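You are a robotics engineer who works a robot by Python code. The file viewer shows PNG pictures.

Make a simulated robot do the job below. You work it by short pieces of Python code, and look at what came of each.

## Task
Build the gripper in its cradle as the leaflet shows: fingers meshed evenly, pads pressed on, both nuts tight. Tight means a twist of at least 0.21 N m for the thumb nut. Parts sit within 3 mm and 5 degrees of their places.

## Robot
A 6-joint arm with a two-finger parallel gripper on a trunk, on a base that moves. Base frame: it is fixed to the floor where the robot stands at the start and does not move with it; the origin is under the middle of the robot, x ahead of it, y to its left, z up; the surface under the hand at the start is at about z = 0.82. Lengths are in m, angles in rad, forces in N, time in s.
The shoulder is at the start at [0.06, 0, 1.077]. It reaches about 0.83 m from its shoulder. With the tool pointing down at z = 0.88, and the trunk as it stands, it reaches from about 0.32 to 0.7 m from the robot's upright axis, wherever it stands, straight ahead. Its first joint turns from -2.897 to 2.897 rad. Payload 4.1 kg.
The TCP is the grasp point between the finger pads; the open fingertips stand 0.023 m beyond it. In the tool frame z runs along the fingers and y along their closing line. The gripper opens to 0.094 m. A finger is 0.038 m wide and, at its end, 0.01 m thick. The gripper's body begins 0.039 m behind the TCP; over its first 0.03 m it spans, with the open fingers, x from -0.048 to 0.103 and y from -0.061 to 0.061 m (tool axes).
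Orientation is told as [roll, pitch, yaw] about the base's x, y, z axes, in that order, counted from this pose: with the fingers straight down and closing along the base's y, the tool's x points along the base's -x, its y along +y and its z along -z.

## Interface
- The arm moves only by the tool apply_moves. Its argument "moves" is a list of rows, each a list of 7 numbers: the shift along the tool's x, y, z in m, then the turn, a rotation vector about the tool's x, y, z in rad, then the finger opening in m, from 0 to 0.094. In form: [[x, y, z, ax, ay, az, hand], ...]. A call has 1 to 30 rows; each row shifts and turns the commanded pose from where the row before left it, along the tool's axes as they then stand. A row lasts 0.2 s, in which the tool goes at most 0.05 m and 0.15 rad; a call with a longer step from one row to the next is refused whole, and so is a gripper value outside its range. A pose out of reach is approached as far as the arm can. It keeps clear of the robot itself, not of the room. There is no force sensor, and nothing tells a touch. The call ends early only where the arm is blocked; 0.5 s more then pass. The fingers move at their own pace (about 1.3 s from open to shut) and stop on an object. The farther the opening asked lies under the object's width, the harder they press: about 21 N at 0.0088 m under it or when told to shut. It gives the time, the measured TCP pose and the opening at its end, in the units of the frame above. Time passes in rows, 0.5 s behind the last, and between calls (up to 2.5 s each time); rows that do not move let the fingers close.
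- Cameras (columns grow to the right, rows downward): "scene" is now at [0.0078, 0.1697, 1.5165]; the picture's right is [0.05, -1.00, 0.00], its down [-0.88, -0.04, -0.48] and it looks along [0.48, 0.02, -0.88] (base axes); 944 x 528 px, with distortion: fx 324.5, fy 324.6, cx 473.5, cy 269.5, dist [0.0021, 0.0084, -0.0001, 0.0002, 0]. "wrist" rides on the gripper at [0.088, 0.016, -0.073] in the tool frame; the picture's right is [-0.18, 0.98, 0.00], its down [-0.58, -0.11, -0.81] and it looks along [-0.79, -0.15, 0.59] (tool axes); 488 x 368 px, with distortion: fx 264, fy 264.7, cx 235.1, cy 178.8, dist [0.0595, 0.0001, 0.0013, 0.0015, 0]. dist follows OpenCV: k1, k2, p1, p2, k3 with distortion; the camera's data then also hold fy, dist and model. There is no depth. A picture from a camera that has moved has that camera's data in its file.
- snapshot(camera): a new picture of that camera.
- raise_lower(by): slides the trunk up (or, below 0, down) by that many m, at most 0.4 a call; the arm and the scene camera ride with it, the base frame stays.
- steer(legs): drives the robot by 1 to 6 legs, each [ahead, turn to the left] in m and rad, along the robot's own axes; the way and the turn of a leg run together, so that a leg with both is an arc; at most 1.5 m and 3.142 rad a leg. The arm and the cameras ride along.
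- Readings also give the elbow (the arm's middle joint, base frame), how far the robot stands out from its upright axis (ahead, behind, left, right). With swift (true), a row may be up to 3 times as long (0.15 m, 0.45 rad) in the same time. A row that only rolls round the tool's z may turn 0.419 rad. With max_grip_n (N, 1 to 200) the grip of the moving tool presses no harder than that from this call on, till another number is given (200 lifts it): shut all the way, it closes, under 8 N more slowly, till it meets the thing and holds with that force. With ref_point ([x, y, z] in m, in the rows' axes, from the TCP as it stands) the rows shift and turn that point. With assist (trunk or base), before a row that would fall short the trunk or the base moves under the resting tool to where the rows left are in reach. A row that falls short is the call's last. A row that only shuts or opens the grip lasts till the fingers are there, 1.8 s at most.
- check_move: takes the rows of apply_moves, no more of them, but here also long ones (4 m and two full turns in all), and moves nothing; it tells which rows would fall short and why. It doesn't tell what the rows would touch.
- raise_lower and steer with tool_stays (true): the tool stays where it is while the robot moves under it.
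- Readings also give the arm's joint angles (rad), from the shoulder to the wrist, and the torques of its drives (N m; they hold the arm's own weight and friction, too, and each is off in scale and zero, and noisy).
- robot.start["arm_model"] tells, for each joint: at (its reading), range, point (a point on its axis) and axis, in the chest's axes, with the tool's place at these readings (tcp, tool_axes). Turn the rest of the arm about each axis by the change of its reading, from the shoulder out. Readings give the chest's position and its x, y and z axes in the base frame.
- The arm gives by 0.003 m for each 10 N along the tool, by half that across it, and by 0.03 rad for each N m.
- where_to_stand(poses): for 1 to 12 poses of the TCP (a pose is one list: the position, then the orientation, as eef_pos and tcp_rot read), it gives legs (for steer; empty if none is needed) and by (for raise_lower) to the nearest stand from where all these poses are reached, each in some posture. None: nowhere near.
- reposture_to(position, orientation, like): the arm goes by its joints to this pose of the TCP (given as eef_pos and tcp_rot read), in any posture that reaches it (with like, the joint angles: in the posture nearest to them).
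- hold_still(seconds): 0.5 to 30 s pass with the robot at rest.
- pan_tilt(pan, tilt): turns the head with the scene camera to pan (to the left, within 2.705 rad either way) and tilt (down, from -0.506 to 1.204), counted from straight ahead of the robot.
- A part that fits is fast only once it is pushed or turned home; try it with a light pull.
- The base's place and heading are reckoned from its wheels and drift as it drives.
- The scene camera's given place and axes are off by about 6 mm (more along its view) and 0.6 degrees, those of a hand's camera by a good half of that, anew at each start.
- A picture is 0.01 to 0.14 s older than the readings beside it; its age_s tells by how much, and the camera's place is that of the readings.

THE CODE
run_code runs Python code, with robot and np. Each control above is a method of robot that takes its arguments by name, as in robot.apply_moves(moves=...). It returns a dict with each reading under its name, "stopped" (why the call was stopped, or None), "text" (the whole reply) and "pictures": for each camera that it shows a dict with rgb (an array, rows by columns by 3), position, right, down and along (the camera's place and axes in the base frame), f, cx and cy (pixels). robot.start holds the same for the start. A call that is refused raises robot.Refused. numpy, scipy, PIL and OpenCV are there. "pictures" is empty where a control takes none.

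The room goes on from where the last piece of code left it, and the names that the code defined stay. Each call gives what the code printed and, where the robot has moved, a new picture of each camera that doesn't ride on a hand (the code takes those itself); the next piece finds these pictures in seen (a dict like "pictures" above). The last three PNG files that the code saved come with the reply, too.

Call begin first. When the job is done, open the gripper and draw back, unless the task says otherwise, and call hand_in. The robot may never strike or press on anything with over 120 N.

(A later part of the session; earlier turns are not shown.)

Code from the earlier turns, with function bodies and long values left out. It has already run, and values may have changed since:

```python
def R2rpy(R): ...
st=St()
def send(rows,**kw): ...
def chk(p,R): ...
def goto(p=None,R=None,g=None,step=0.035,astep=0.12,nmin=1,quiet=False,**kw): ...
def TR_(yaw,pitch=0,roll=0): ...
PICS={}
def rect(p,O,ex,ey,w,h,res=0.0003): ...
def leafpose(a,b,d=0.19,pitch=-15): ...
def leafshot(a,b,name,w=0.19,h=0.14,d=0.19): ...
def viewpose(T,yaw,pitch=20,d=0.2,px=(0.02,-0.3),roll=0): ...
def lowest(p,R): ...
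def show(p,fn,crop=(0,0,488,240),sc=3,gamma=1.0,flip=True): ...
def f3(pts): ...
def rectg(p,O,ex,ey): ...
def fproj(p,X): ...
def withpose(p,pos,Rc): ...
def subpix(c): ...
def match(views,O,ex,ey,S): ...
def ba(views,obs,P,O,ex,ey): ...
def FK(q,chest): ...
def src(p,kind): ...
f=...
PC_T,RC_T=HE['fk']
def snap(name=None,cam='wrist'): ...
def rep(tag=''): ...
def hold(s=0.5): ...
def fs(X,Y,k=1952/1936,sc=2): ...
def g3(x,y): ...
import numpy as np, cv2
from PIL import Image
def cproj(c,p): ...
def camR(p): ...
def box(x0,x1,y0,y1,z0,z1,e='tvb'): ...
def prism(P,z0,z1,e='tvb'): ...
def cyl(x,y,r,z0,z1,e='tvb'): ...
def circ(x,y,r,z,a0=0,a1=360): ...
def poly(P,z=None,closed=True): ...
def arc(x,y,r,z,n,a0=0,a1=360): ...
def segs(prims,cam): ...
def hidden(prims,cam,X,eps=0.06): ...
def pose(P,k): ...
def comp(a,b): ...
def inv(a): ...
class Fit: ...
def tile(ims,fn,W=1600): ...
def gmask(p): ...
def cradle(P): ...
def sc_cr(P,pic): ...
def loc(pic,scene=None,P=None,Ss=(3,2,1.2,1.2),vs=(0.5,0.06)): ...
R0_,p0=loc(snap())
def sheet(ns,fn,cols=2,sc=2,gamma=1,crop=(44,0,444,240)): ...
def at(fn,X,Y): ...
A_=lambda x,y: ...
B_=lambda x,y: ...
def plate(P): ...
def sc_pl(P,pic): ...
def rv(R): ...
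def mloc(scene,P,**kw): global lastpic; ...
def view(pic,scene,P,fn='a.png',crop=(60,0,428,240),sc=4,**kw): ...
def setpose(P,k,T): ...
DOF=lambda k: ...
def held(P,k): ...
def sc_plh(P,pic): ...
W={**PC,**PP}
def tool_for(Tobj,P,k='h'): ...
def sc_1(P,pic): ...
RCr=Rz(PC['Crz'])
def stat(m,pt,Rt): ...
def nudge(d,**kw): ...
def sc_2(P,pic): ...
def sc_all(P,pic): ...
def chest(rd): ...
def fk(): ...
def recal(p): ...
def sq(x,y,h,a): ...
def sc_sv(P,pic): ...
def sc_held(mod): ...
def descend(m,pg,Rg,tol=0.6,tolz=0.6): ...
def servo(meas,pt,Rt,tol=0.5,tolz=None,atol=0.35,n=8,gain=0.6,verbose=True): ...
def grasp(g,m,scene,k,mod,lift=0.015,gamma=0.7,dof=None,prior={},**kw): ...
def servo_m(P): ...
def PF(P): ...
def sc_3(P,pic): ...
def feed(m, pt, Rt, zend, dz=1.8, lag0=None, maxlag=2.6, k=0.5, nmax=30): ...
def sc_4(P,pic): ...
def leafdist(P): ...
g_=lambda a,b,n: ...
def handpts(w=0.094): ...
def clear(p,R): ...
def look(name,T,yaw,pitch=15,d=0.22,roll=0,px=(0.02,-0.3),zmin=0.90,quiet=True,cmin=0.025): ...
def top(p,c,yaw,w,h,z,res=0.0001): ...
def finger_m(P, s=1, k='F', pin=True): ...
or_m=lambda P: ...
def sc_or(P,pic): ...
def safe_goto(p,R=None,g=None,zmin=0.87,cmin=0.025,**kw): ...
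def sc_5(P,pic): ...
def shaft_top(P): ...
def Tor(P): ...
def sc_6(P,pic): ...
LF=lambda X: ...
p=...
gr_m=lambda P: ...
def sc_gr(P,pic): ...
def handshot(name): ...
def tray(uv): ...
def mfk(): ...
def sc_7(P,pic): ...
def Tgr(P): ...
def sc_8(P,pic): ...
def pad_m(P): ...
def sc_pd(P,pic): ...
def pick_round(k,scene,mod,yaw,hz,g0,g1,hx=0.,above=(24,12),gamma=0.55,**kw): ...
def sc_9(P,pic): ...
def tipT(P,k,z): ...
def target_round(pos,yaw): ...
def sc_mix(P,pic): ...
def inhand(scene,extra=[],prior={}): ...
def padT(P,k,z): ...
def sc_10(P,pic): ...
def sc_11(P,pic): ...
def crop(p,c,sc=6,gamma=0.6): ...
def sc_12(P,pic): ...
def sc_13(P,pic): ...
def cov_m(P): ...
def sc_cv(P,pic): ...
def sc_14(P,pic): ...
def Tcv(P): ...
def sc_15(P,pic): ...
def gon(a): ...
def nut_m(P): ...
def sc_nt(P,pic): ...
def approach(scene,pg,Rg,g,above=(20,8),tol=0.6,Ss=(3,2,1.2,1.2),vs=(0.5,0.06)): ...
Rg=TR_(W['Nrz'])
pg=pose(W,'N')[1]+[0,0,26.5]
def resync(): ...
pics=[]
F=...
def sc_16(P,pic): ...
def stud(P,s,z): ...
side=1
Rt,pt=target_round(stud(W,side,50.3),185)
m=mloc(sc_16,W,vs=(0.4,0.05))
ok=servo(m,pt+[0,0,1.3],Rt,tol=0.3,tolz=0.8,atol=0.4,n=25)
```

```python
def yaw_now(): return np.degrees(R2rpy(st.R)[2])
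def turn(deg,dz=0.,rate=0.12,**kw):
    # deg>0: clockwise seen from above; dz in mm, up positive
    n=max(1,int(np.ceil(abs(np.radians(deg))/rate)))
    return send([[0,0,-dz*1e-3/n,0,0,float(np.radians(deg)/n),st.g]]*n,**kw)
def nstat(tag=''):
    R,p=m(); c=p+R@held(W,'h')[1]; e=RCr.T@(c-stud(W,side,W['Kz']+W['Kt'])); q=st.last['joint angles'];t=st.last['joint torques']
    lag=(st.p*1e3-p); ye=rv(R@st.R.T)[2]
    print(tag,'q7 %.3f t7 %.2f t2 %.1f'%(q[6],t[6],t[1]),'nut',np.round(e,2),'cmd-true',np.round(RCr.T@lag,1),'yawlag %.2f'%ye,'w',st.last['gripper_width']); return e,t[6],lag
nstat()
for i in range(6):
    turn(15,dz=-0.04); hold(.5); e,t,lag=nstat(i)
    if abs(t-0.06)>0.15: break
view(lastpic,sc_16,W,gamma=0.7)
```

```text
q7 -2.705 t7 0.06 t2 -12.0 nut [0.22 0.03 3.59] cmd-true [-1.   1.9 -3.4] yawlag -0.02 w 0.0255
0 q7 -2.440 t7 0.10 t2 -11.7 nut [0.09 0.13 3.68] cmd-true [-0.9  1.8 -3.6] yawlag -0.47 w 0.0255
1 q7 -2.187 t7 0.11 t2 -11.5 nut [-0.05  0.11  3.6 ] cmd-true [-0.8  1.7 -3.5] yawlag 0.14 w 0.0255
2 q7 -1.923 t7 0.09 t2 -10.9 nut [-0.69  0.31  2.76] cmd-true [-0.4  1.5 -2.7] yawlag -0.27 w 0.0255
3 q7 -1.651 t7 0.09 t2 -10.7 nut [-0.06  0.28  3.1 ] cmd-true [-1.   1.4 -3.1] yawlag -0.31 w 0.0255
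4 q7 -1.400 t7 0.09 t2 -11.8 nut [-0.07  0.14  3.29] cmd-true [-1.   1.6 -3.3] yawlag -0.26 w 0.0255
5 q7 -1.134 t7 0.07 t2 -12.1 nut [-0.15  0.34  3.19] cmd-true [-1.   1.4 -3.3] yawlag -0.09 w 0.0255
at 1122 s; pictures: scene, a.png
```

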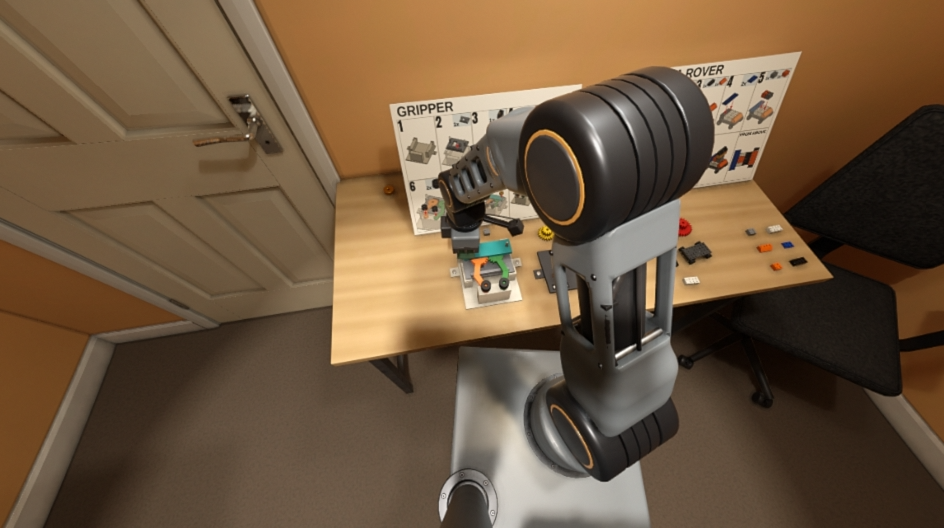

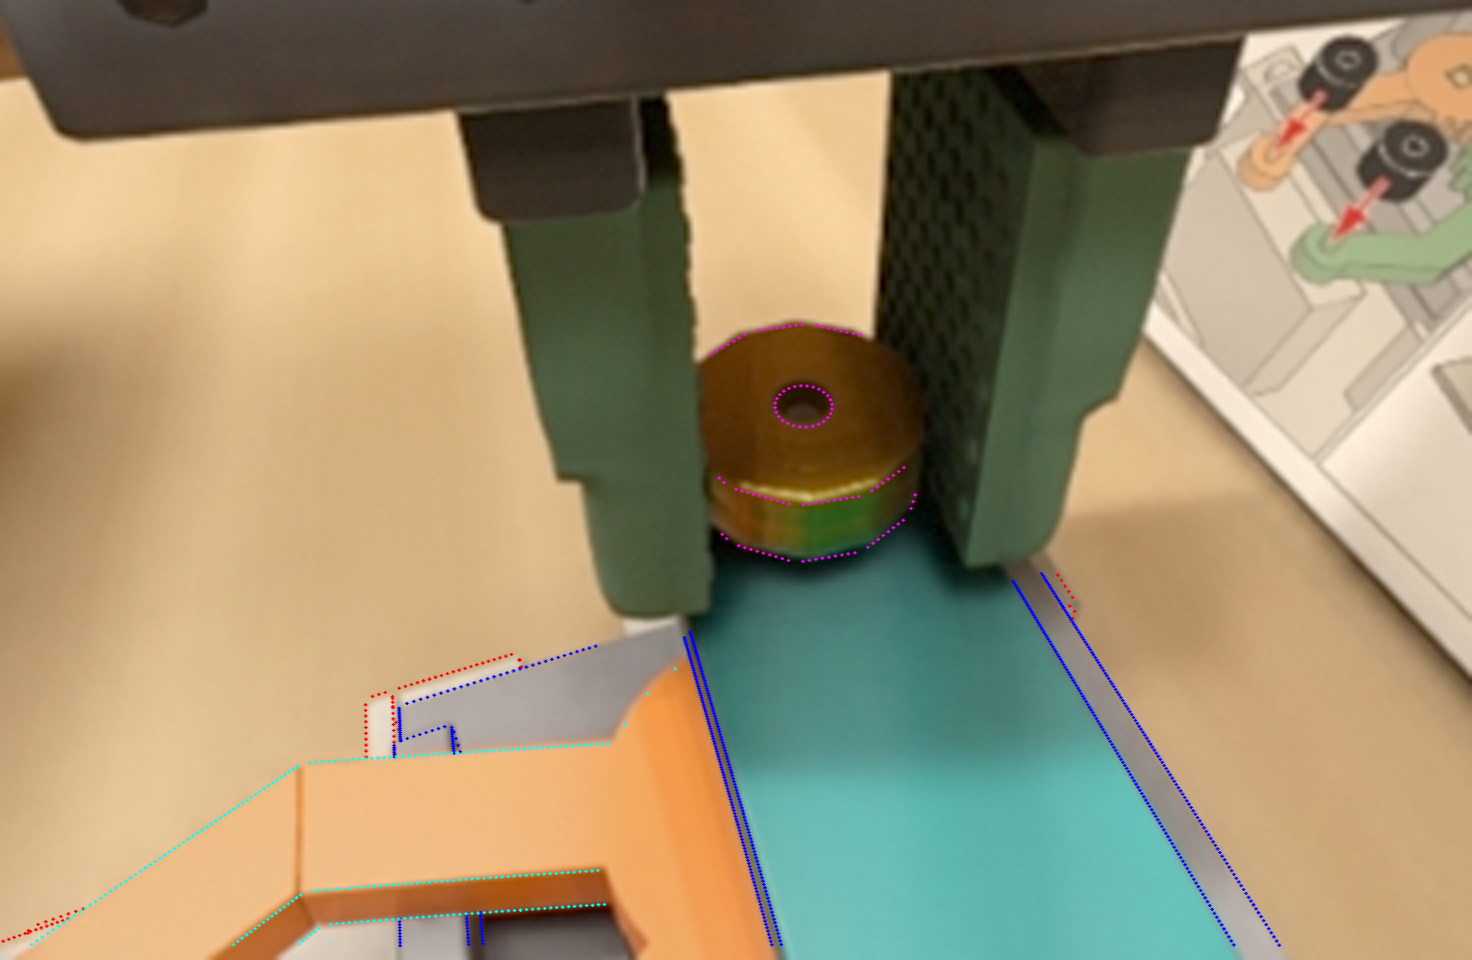

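```python
for i in range(14):
    turn(15,dz=-0.05); hold(.5); e,t,lag=nstat(i)
    if abs(t-0.06)>0.15: break
view(lastpic,sc_16,W,gamma=0.7)
```

```text
0 q7 -0.876 t7 0.09 t2 -11.7 nut [-0.36 -0.2   3.78] cmd-true [-0.9  2.  -3.9] yawlag -0.23 w 0.0255
1 q7 -0.614 t7 0.08 t2 -10.9 nut [-0.57 -0.03  3.69] cmd-true [-0.7  1.9 -3.9] yawlag -0.17 w 0.0255
2 q7 -0.346 t7 0.11 t2 -11.7 nut [-0.59  0.07  3.42] cmd-true [-0.8  1.7 -3.6] yawlag -0.25 w 0.0255
3 q7 -0.079 t7 0.05 t2 -11.9 nut [-0.54  0.19  3.19] cmd-true [-0.9  1.6 -3.5] yawlag -0.14 w 0.0255
4 q7 0.180 t7 0.08 t2 -12.0 nut [-0.89  0.58  3.84] cmd-true [-0.6  1.3 -4.2] yawlag -0.18 w 0.0255
5 q7 0.438 t7 0.08 t2 -11.4 nut [-1.18  1.02  4.22] cmd-true [-0.3  1.1 -4.6] yawlag -0.12 w 0.0255
6 q7 0.702 t7 0.08 t2 -11.5 nut [-1.16  1.3   4.36] cmd-true [-0.2  0.9 -4.8] yawlag -0.28 w 0.0255
7 q7 0.955 t7 0.09 t2 -11.7 nut [-0.7   0.87  3.74] cmd-true [-0.7  1.4 -4.2] yawlag -0.18 w 0.0255
8 q7 1.218 t7 0.08 t2 -11.6 nut [-0.48  1.05  3.56] cmd-true [-0.9  1.3 -4.1] yawlag -0.19 w 0.0255
9 q7 1.484 t7 0.11 t2 -11.7 nut [-0.35  1.32  3.59] cmd-true [-0.9  1.  -4.2] yawlag -0.37 w 0.0255
10 q7 1.742 t7 0.10 t2 -10.9 nut [-0.19  1.22  3.45] cmd-true [-1.   1.1 -4.1] yawlag -0.01 w 0.0255
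11 q7 2.002 t7 0.10 t2 -11.0 nut [-0.39  0.83  2.69] cmd-true [-0.7  1.6 -3.4] yawlag -0.21 w 0.0255
12 q7 2.271 t7 0.09 t2 -11.3 nut [-1.08  0.94  2.54] cmd-true [ 0.   1.4 -3.3] yawlag -0.40 w 0.0255
13 q7 2.525 t7 0.10 t2 -10.8 nut [-0.48  1.01  2.5 ] cmd-true [-0.5  1.3 -3.3] yawlag -0.00 w 0.0255
at 1142 s; pictures: scene, a.png
```

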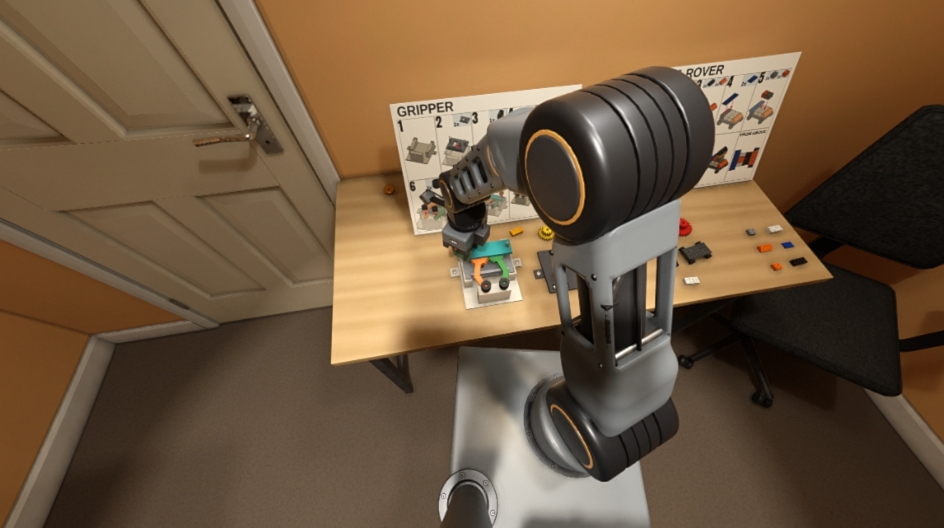

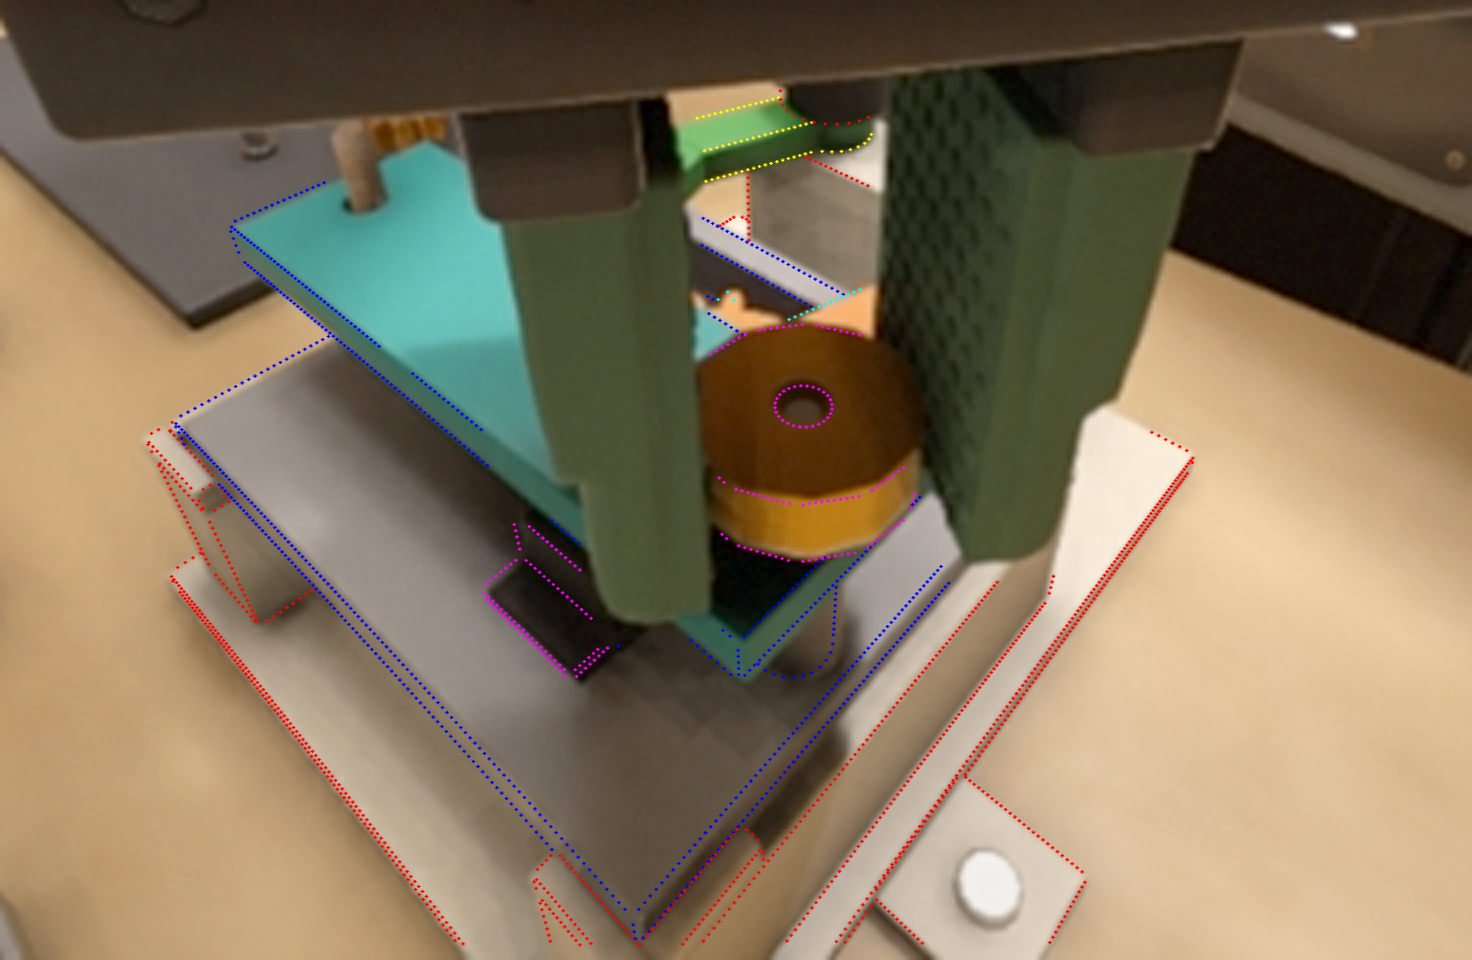

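```python
import inspect
hold(0.5)
e=nstat('now')
print(st.last['text'])
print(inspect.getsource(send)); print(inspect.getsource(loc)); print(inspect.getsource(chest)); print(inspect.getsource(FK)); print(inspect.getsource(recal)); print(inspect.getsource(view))
print({k:round(float(v),2) for k,v in W.items()})
view(lastpic,sc_16,W)
```

```text
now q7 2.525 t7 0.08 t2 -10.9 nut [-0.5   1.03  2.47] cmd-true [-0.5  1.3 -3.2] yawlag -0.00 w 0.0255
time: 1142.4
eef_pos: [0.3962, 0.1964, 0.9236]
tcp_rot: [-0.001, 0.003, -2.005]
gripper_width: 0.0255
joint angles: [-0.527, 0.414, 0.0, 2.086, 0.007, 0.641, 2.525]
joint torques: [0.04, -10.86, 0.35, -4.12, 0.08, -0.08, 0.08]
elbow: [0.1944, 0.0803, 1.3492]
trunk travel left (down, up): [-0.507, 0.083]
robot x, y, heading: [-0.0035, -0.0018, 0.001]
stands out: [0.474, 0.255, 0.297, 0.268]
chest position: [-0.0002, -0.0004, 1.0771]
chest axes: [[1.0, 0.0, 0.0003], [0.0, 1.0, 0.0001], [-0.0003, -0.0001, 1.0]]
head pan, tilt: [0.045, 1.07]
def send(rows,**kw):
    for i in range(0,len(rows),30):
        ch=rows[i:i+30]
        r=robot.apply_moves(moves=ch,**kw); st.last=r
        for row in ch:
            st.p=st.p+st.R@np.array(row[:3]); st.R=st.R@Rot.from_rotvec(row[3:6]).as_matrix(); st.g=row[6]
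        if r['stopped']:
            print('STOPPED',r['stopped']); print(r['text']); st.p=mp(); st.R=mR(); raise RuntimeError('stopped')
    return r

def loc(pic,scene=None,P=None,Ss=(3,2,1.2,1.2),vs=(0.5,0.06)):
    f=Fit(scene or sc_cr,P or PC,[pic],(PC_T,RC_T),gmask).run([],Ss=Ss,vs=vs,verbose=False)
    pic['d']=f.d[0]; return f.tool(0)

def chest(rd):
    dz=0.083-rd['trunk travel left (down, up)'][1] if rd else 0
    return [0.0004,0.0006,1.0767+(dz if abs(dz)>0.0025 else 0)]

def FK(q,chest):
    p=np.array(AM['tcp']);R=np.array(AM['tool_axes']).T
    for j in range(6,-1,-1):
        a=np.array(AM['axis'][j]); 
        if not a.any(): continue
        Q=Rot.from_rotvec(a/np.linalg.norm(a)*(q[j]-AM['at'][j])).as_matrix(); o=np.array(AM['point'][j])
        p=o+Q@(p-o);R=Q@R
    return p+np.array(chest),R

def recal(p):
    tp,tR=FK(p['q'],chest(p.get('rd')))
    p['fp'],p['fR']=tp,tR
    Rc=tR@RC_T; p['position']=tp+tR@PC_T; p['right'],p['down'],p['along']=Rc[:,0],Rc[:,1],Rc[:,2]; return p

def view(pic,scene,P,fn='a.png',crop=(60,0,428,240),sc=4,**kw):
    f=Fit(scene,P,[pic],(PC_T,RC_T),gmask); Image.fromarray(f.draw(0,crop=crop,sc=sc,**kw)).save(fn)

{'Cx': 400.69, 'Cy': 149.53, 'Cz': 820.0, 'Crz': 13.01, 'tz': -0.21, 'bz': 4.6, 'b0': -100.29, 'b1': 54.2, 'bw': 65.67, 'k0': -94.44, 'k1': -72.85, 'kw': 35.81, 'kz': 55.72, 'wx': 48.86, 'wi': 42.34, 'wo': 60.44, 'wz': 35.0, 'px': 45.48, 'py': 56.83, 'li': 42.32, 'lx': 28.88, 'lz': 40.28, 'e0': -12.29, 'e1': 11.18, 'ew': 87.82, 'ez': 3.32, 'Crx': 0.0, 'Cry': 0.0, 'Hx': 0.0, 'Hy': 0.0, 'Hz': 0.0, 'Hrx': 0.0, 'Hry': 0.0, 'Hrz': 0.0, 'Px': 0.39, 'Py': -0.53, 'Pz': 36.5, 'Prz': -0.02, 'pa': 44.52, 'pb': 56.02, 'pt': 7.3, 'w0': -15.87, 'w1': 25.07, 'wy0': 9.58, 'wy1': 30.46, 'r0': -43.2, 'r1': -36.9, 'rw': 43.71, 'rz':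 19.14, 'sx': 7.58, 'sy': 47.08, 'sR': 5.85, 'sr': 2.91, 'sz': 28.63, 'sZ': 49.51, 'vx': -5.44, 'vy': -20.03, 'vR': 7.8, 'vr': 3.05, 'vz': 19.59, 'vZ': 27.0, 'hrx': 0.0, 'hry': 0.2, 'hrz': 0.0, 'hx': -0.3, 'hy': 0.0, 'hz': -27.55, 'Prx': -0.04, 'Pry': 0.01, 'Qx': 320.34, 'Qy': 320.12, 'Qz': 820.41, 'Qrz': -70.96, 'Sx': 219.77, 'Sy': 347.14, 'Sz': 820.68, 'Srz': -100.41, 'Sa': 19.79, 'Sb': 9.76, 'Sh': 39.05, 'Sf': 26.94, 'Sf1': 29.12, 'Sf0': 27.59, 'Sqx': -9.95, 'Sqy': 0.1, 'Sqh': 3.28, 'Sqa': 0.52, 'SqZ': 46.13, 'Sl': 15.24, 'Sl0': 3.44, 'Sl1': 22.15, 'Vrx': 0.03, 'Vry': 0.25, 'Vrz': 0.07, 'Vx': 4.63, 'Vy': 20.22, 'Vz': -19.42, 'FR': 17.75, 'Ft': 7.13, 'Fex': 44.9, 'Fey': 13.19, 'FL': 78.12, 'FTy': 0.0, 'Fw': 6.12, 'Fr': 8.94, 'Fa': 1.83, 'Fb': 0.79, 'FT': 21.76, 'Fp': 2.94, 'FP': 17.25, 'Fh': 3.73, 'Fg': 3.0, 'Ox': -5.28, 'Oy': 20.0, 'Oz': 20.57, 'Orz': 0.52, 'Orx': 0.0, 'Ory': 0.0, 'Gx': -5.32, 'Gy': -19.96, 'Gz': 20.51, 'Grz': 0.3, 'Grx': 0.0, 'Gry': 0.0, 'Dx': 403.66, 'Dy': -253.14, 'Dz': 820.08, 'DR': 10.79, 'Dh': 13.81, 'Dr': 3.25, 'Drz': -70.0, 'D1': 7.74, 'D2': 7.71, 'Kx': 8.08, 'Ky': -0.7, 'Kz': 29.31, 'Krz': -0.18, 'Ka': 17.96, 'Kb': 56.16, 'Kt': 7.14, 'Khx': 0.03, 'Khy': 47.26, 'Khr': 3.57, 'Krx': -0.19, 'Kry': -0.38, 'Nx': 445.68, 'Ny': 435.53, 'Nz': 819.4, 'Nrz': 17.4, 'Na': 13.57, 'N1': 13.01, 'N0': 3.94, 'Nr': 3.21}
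at 1142 s; pictures: scene, a.png
```

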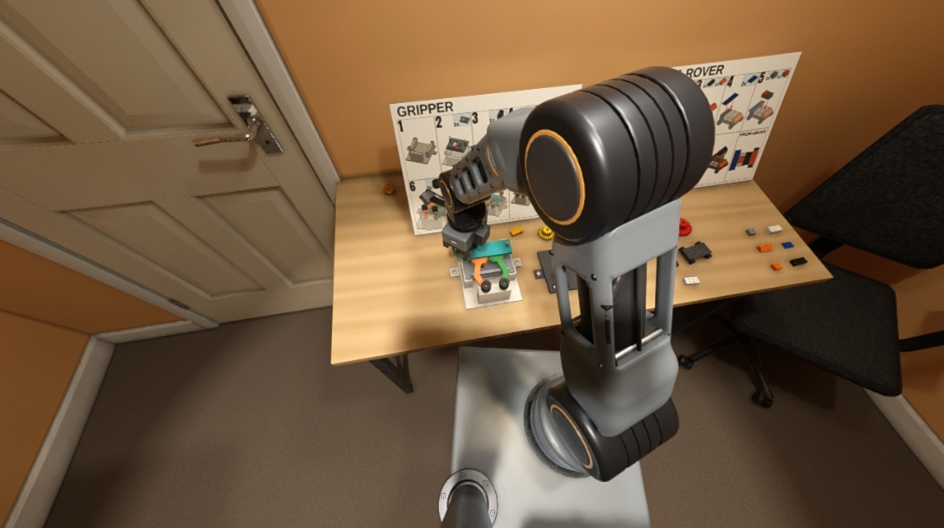

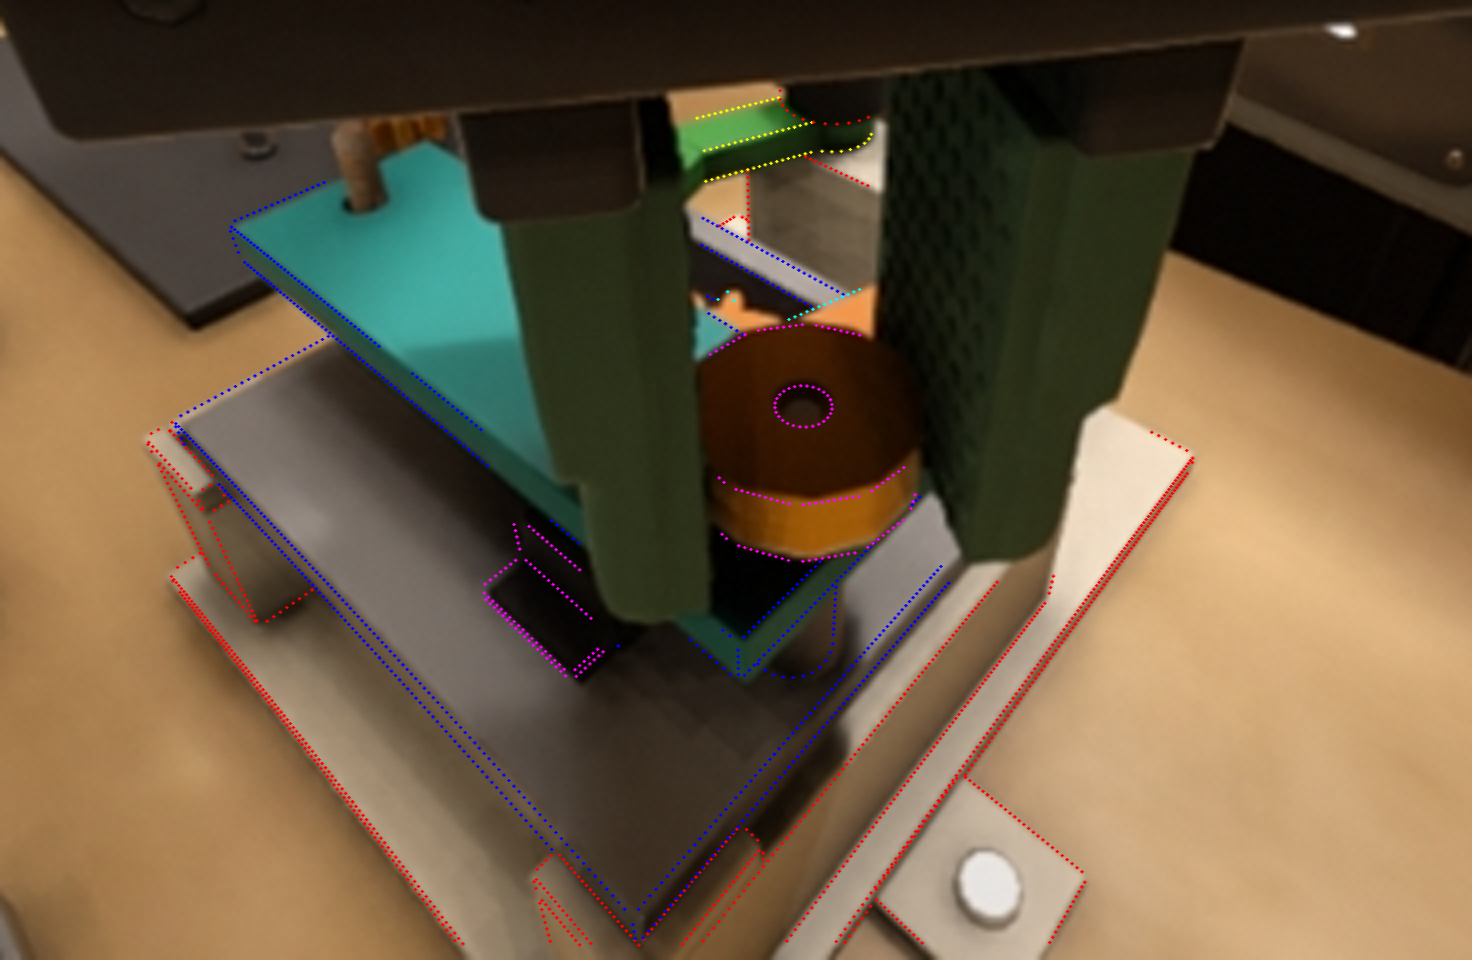

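```python
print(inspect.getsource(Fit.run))
nudge([0,0,1.8]); nstat('eased')
goto(g=0.040,quiet=True); hold(0.5)
p0=snap('n1_open')
f=Fit(sc_15,W,[p0],(PC_T,RC_T),gmask).run(['Px','Py','Prz','Kx','Ky','Krz'],Ss=(3,2,1.2,1.2),vs=(0.5,0.06))
R,p=f.tool(0); print(RCr.T@(p-stud(f.P,side,W['Kz']+W['Kt'])), st.p*1e3-p)
Image.fromarray(f.draw(0,crop=(60,0,428,240),sc=4)).save('a.png')
```

```text
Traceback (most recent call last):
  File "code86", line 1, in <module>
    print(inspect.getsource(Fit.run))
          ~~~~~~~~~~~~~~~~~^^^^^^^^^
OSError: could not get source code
at 1142 s; pictures: none, as the robot has not moved
```

```python
nudge([0,0,1.8]); nstat('eased')
goto(g=0.040,quiet=True); hold(0.5)
p0=snap('n1_open')
f=Fit(sc_15,W,[p0],(PC_T,RC_T),gmask).run(['Px','Py','Prz','Kx','Ky','Krz'],Ss=(3,2,1.2,1.2),vs=(0.5,0.06))
print([a for a in dir(f) if not a.startswith('__')])
R,p=f.tool(0); print(RCr.T@(p-stud(f.P,side,W['Kz']+W['Kt'])), st.p*1e3-p)
Image.fromarray(f.draw(0,crop=(60,0,428,240),sc=4)).save('a.png')
```

```text
eased q7 2.524 t7 -0.02 t2 -13.7 nut [-0.48  1.    2.81] cmd-true [-0.5  1.3 -1.8] yawlag 0.05 w 0.0255
n [995] med|r| [0.33]
Px -0.36(0.07)  Py 0.63(0.07)  Prz 0.06(0.08)  Kx 7.93(0.22)  Ky -1.12(0.11)  Krz -0.47(0.28)
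['HE', 'J', 'P', 'allsegs', 'co', 'cov', 'd', 'draw', 'frames', 'im', 'maskf', 'pics', 'res', 'run', 'samples', 'scene', 'sd', 'search', 'tool']
[-0.0702  0.1149 30.7772] [-0.368   0.6048 -2.1992]
at 1145 s; pictures: scene, a.png
```

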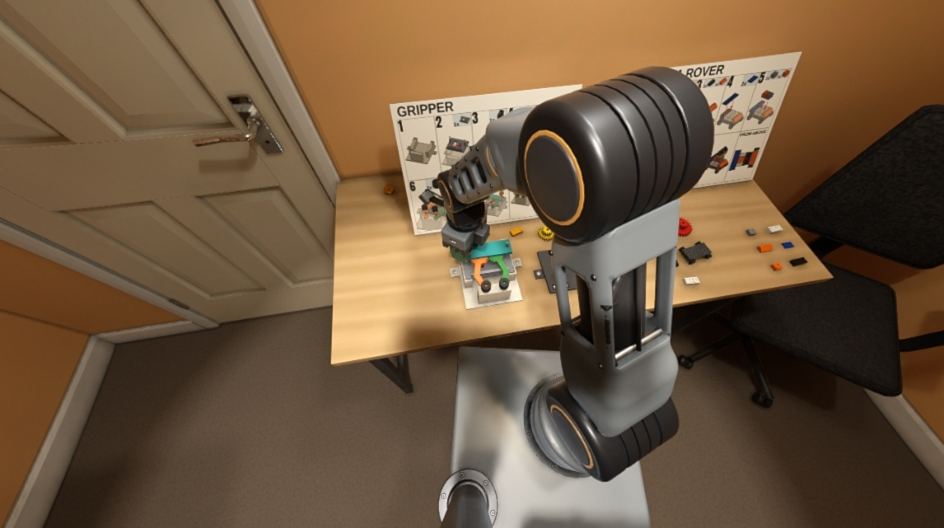

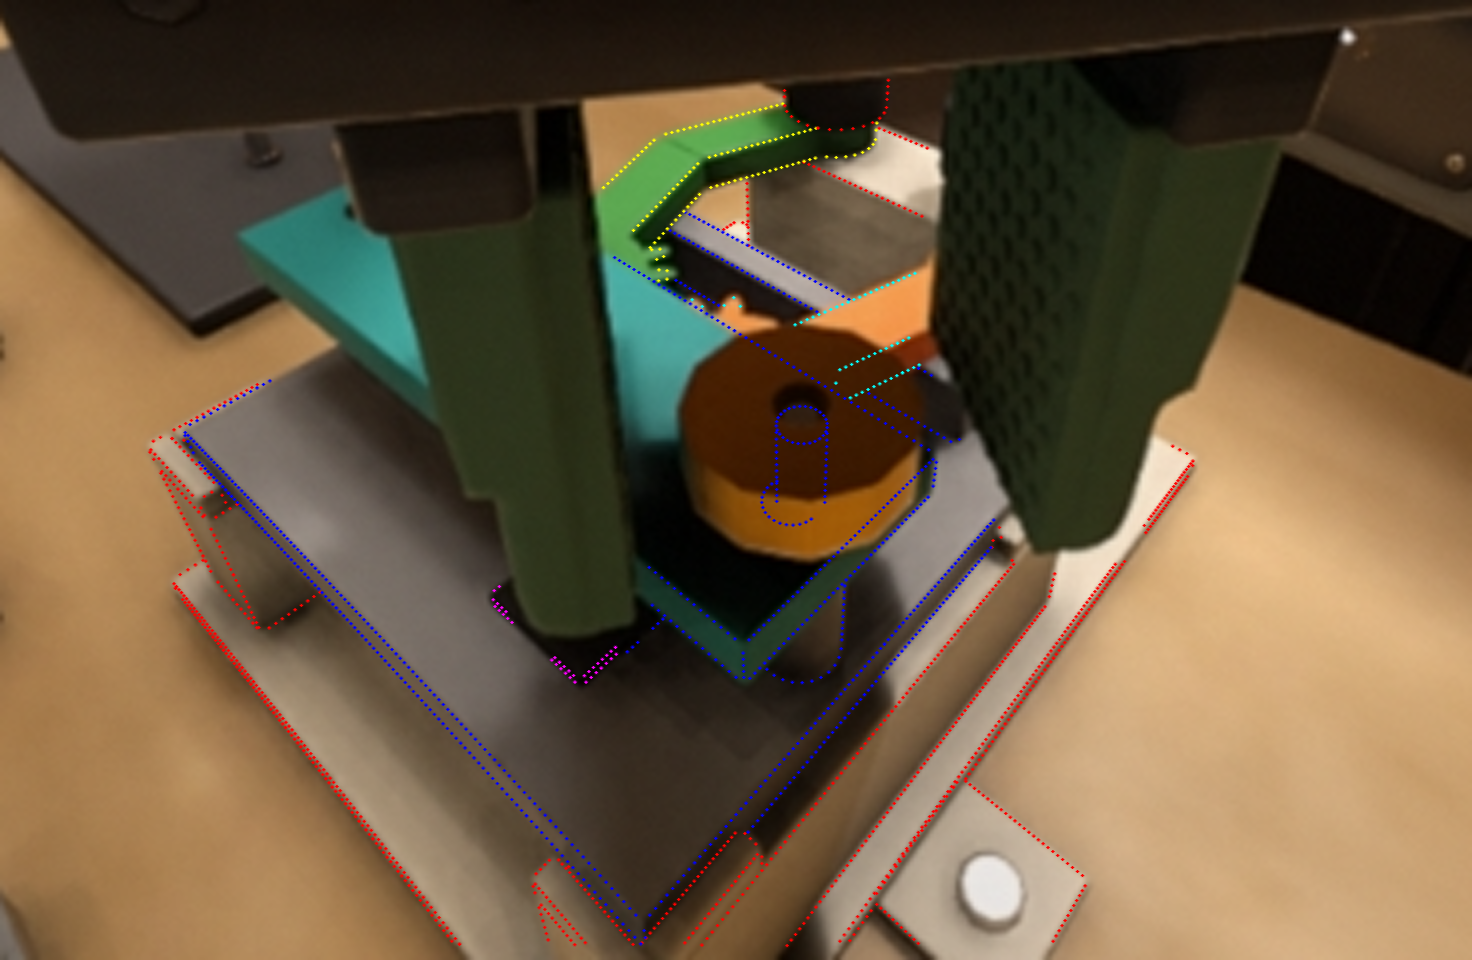

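```python
for k in ['Px','Py','Prz']: W[k]=f.P[k]
for i in range(4):
    turn(-75); print(np.round(st.last['joint angles'],3), np.round(fk()[0]*1e3,1))
hold(0.5)
e=nstat('back')
view(lastpic,sc_16,W)
```

```text
[-0.529  0.41   0.     2.084 -0.002  0.649  1.23 ] [396.8 197.  924.8]
[-0.527  0.415  0.     2.079  0.003  0.653 -0.091] [397.4 197.1 924. ]
[-0.527  0.417  0.     2.077  0.002  0.653 -1.401] [398.  197.3 923.7]
[-0.527  0.415  0.     2.08   0.01   0.649 -2.716] [397.3 197.9 923.8]
back q7 -2.712 t7 0.13 t2 -13.0 nut [0.22 0.5  3.03] cmd-true [-0.3  0.4 -2. ] yawlag -0.12 w 0.0402
at 1155 s; pictures: scene, a.png
```

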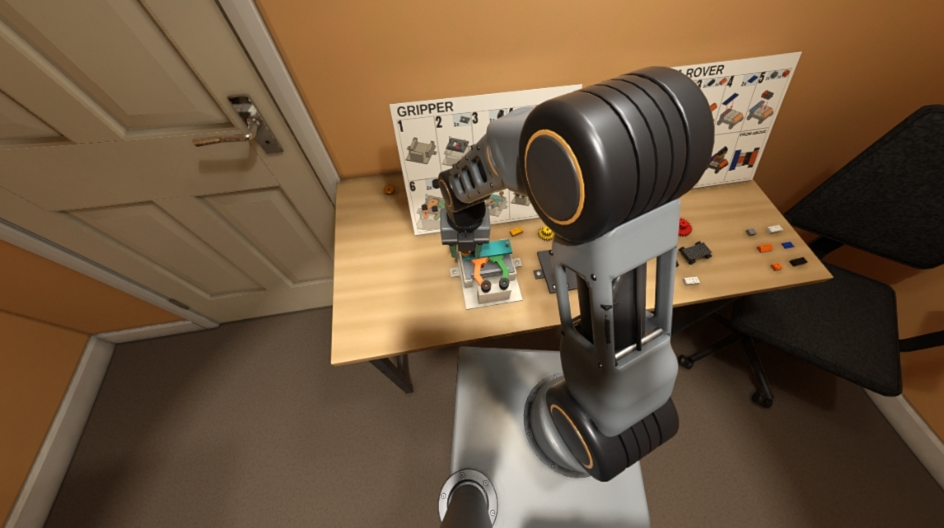

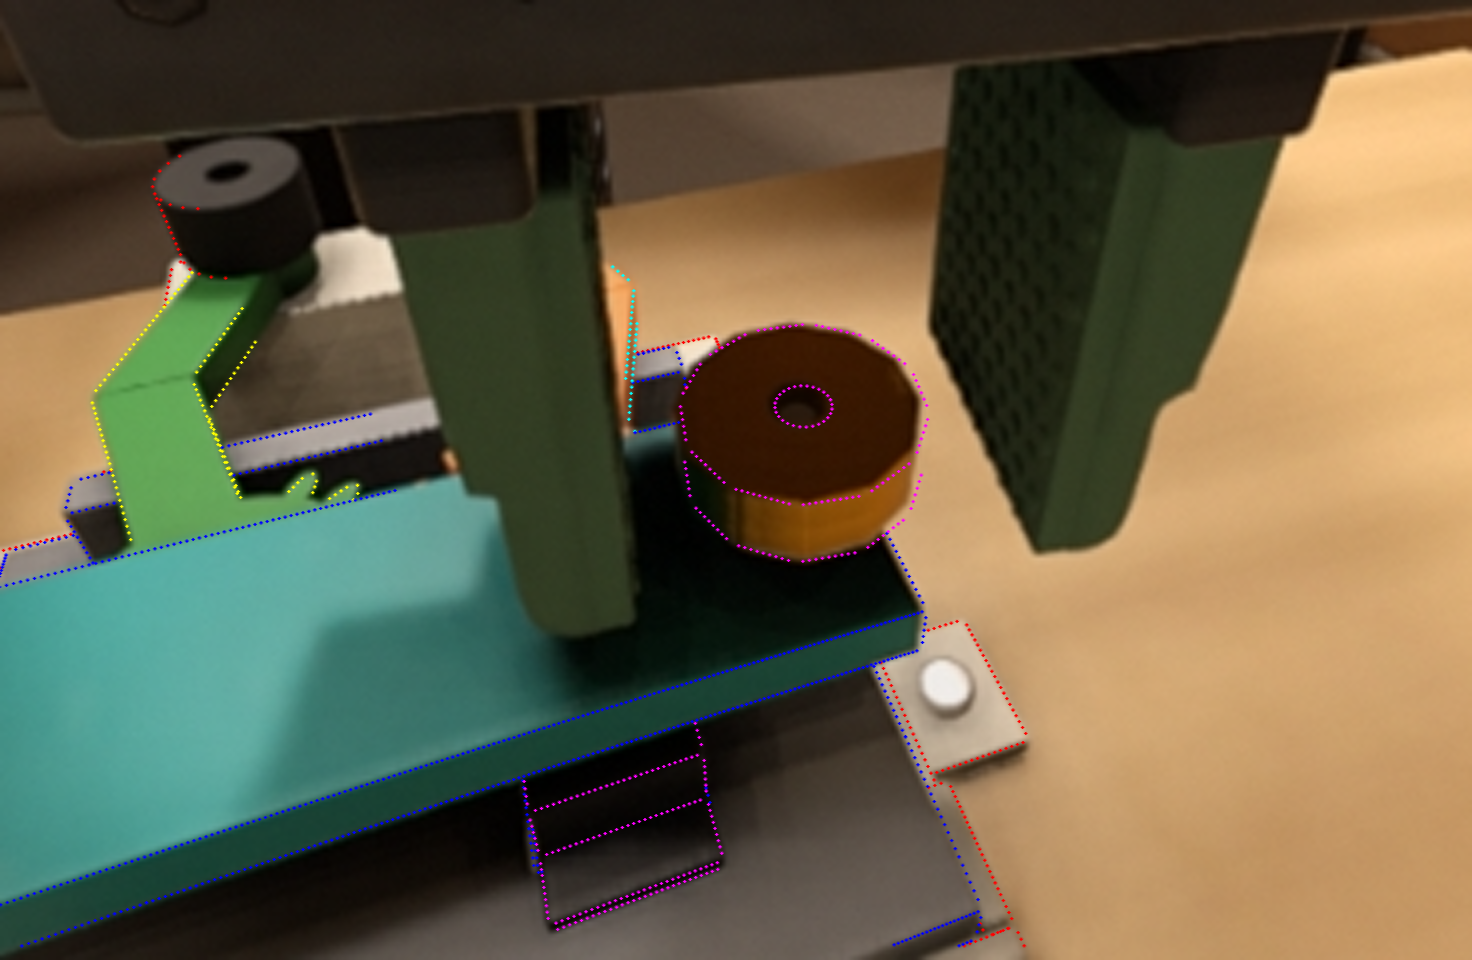

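```python
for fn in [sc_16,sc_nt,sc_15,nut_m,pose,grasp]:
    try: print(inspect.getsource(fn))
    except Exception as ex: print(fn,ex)
def sc_17(P): return sc_15(P)+sc_nt(P)
def nutfit(pics,yaw0,verbose=True):
    P=dict(W); c=stud(W,side,W['Kz']+W['Kt']); P['Nx'],P['Ny'],P['Nz'],P['Nrz']=c[0],c[1],c[2]+nh,yaw0
    f=Fit(sc_17,P,pics,(PC_T,RC_T),gmask).run(['Nx','Ny','Nz','Nrz'],Ss=(3,2,1.2,1.2),vs=(0.5,0.06),verbose=verbose)
    print('nut rel. stud',np.round(RCr.T@(np.array([f.P['Nx'],f.P['Ny'],f.P['Nz']])-c),2),'rz',round(f.P['Nrz'],1)); return f
nh=2.8
try:
    f=nutfit([lastpic],185)
    Image.fromarray(f.draw(0,crop=(60,0,428,240),sc=4)).save('a.png')
except Exception as ex:
    import traceback; traceback.print_exc()
```

```text
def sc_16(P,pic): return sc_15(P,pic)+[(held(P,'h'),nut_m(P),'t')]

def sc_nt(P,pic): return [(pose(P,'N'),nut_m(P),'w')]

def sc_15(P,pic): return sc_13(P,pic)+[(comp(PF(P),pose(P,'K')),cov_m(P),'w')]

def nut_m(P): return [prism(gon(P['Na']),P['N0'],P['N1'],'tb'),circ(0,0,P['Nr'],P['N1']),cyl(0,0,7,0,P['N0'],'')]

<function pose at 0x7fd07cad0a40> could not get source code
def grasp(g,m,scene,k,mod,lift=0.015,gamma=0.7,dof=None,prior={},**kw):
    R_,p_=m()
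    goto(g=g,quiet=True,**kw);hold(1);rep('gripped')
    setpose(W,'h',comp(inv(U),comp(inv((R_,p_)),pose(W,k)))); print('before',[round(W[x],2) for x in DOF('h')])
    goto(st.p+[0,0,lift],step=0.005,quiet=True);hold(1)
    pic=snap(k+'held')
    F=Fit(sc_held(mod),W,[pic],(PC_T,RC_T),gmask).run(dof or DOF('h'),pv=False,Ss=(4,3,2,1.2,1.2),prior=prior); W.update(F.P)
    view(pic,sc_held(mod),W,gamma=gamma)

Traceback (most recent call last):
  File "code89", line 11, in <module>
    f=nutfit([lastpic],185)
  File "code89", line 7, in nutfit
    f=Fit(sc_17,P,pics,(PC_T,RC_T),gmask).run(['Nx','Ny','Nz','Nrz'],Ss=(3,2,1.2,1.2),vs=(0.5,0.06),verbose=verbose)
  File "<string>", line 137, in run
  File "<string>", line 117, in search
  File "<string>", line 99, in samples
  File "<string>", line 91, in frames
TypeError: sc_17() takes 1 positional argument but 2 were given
at 1155 s; pictures: none, as the robot has not moved
```

```python
def sc_17(P,pic): return sc_15(P,pic)+sc_nt(P,pic)
f=nutfit([lastpic],185)
Image.fromarray(f.draw(0,crop=(60,0,428,240),sc=4)).save('a.png')
f0=nutfit([p0],185)
```

```text
n [822] med|r| [0.34]
Nx 396.43(0.35)  Ny 197.52(0.11)  Nz 895.48(0.39)  Nrz 190.80(1.85)
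nut rel. stud [-0.52 -0.02  2.57] rz 190.8
n [1076] med|r| [0.31]
Nx 396.86(0.23)  Ny 197.38(0.29)  Nz 895.81(0.40)  Nrz 191.03(1.87)
nut rel. stud [-0.14 -0.25  2.9 ] rz 191.0
at 1155 s; pictures: a.png
```

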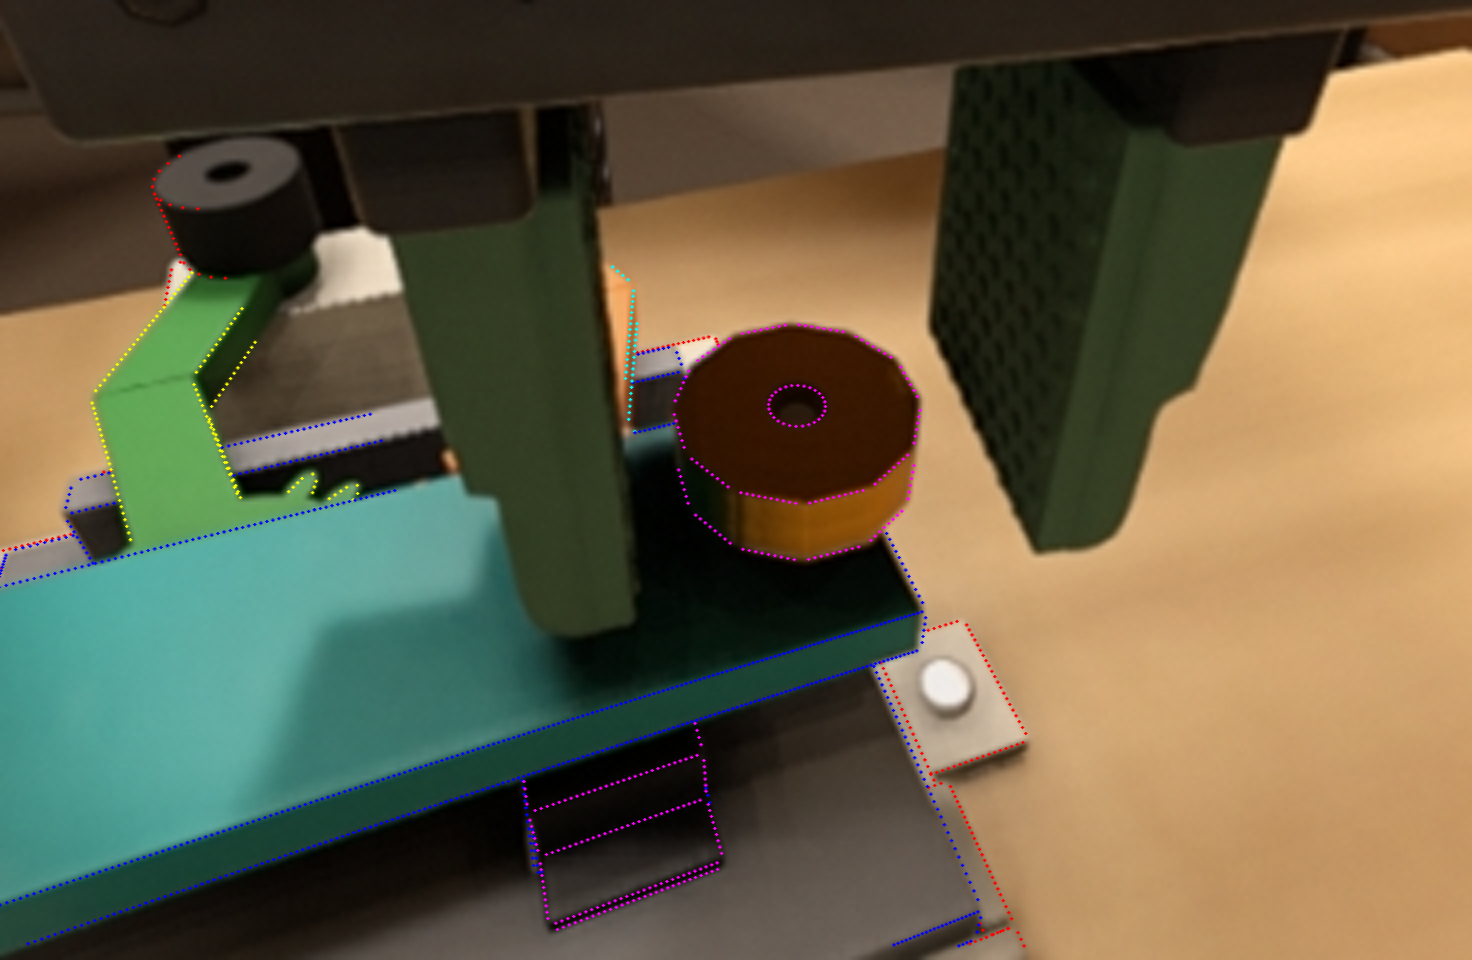

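```python
nudge([-0.2,-0.4,-1.3]); nstat('lowered')
goto(g=0.005,quiet=True); hold(0.8)
nstat('gripped')
def stroke(total=300,stepdeg=15,pitch=1.0,tmax=0.2,every=4):
    done=0;i=0
    while done<total:
        turn(stepdeg,dz=-pitch*stepdeg/360); done+=stepdeg;i+=1
        t7=st.last['joint torques'][6]
        if i%every==0 or t7>tmax: nstat('%d'%done)
        else: print('   %d q7 %.3f t7 %.2f t2 %.1f w %.4f'%(done,st.last['joint angles'][6],t7,st.last['joint torques'][1],st.last['gripper_width']))
        if t7>tmax: return done,True
    return done,False
print(stroke())
view(lastpic,sc_16,W)
```

```text
lowered q7 -2.716 t7 0.07 t2 -13.2 nut [ 1.14 -0.42  1.92] cmd-true [-1.4  0.9 -2.2] yawlag -0.10 w 0.0402
gripped q7 -2.716 t7 0.05 t2 -13.1 nut [ 1.16 -0.32  1.79] cmd-true [-1.5  0.8 -2.1] yawlag -0.11 w 0.0269
   15 q7 -2.440 t7 0.10 t2 -12.4 w 0.0269
   30 q7 -2.185 t7 0.12 t2 -12.7 w 0.0269
   45 q7 -1.929 t7 0.11 t2 -12.9 w 0.0269
60 q7 -1.658 t7 0.10 t2 -12.2 nut [ 0.46 -1.08  1.41] cmd-true [-0.9  1.2 -1.8] yawlag 0.06 w 0.0269
   75 q7 -1.403 t7 0.13 t2 -13.0 w 0.0269
   90 q7 -1.136 t7 0.12 t2 -13.1 w 0.0269
   105 q7 -0.871 t7 0.11 t2 -13.7 w 0.0269
120 q7 -0.602 t7 0.09 t2 -13.7 nut [-1.   -1.32  2.1 ] cmd-true [ 0.3  1.3 -2.7] yawlag -0.03 w 0.0269
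   135 q7 -0.349 t7 0.03 t2 -14.0 w 0.0269
   150 q7 -0.093 t7 0.09 t2 -14.5 w 0.0269
   165 q7 0.173 t7 0.06 t2 -13.7 w 0.0269
180 q7 0.433 t7 0.11 t2 -14.0 nut [-0.85 -0.25  1.58] cmd-true [-0.1  0.7 -2.3] yawlag 0.01 w 0.0269
   195 q7 0.691 t7 0.14 t2 -14.3 w 0.0269
   210 q7 0.955 t7 0.14 t2 -14.3 w 0.0269
   225 q7 1.216 t7 0.02 t2 -13.7 w 0.0266
240 q7 1.487 t7 0.10 t2 -14.1 nut [0.02 0.17 1.23] cmd-true [-0.7  0.5 -2.2] yawlag -0.12 w 0.0266
   255 q7 1.742 t7 0.12 t2 -12.7 w 0.0266
   270 q7 1.997 t7 0.12 t2 -13.4 w 0.0266
   285 q7 2.269 t7 0.11 t2 -13.6 w 0.0266
300 q7 2.532 t7 0.07 t2 -12.8 nut [ 1.06 -0.17  1.25] cmd-true [-1.5  0.8 -2.4] yawlag -0.08 w 0.0266
(300, False)
at 1177 s; pictures: scene, a.png
```

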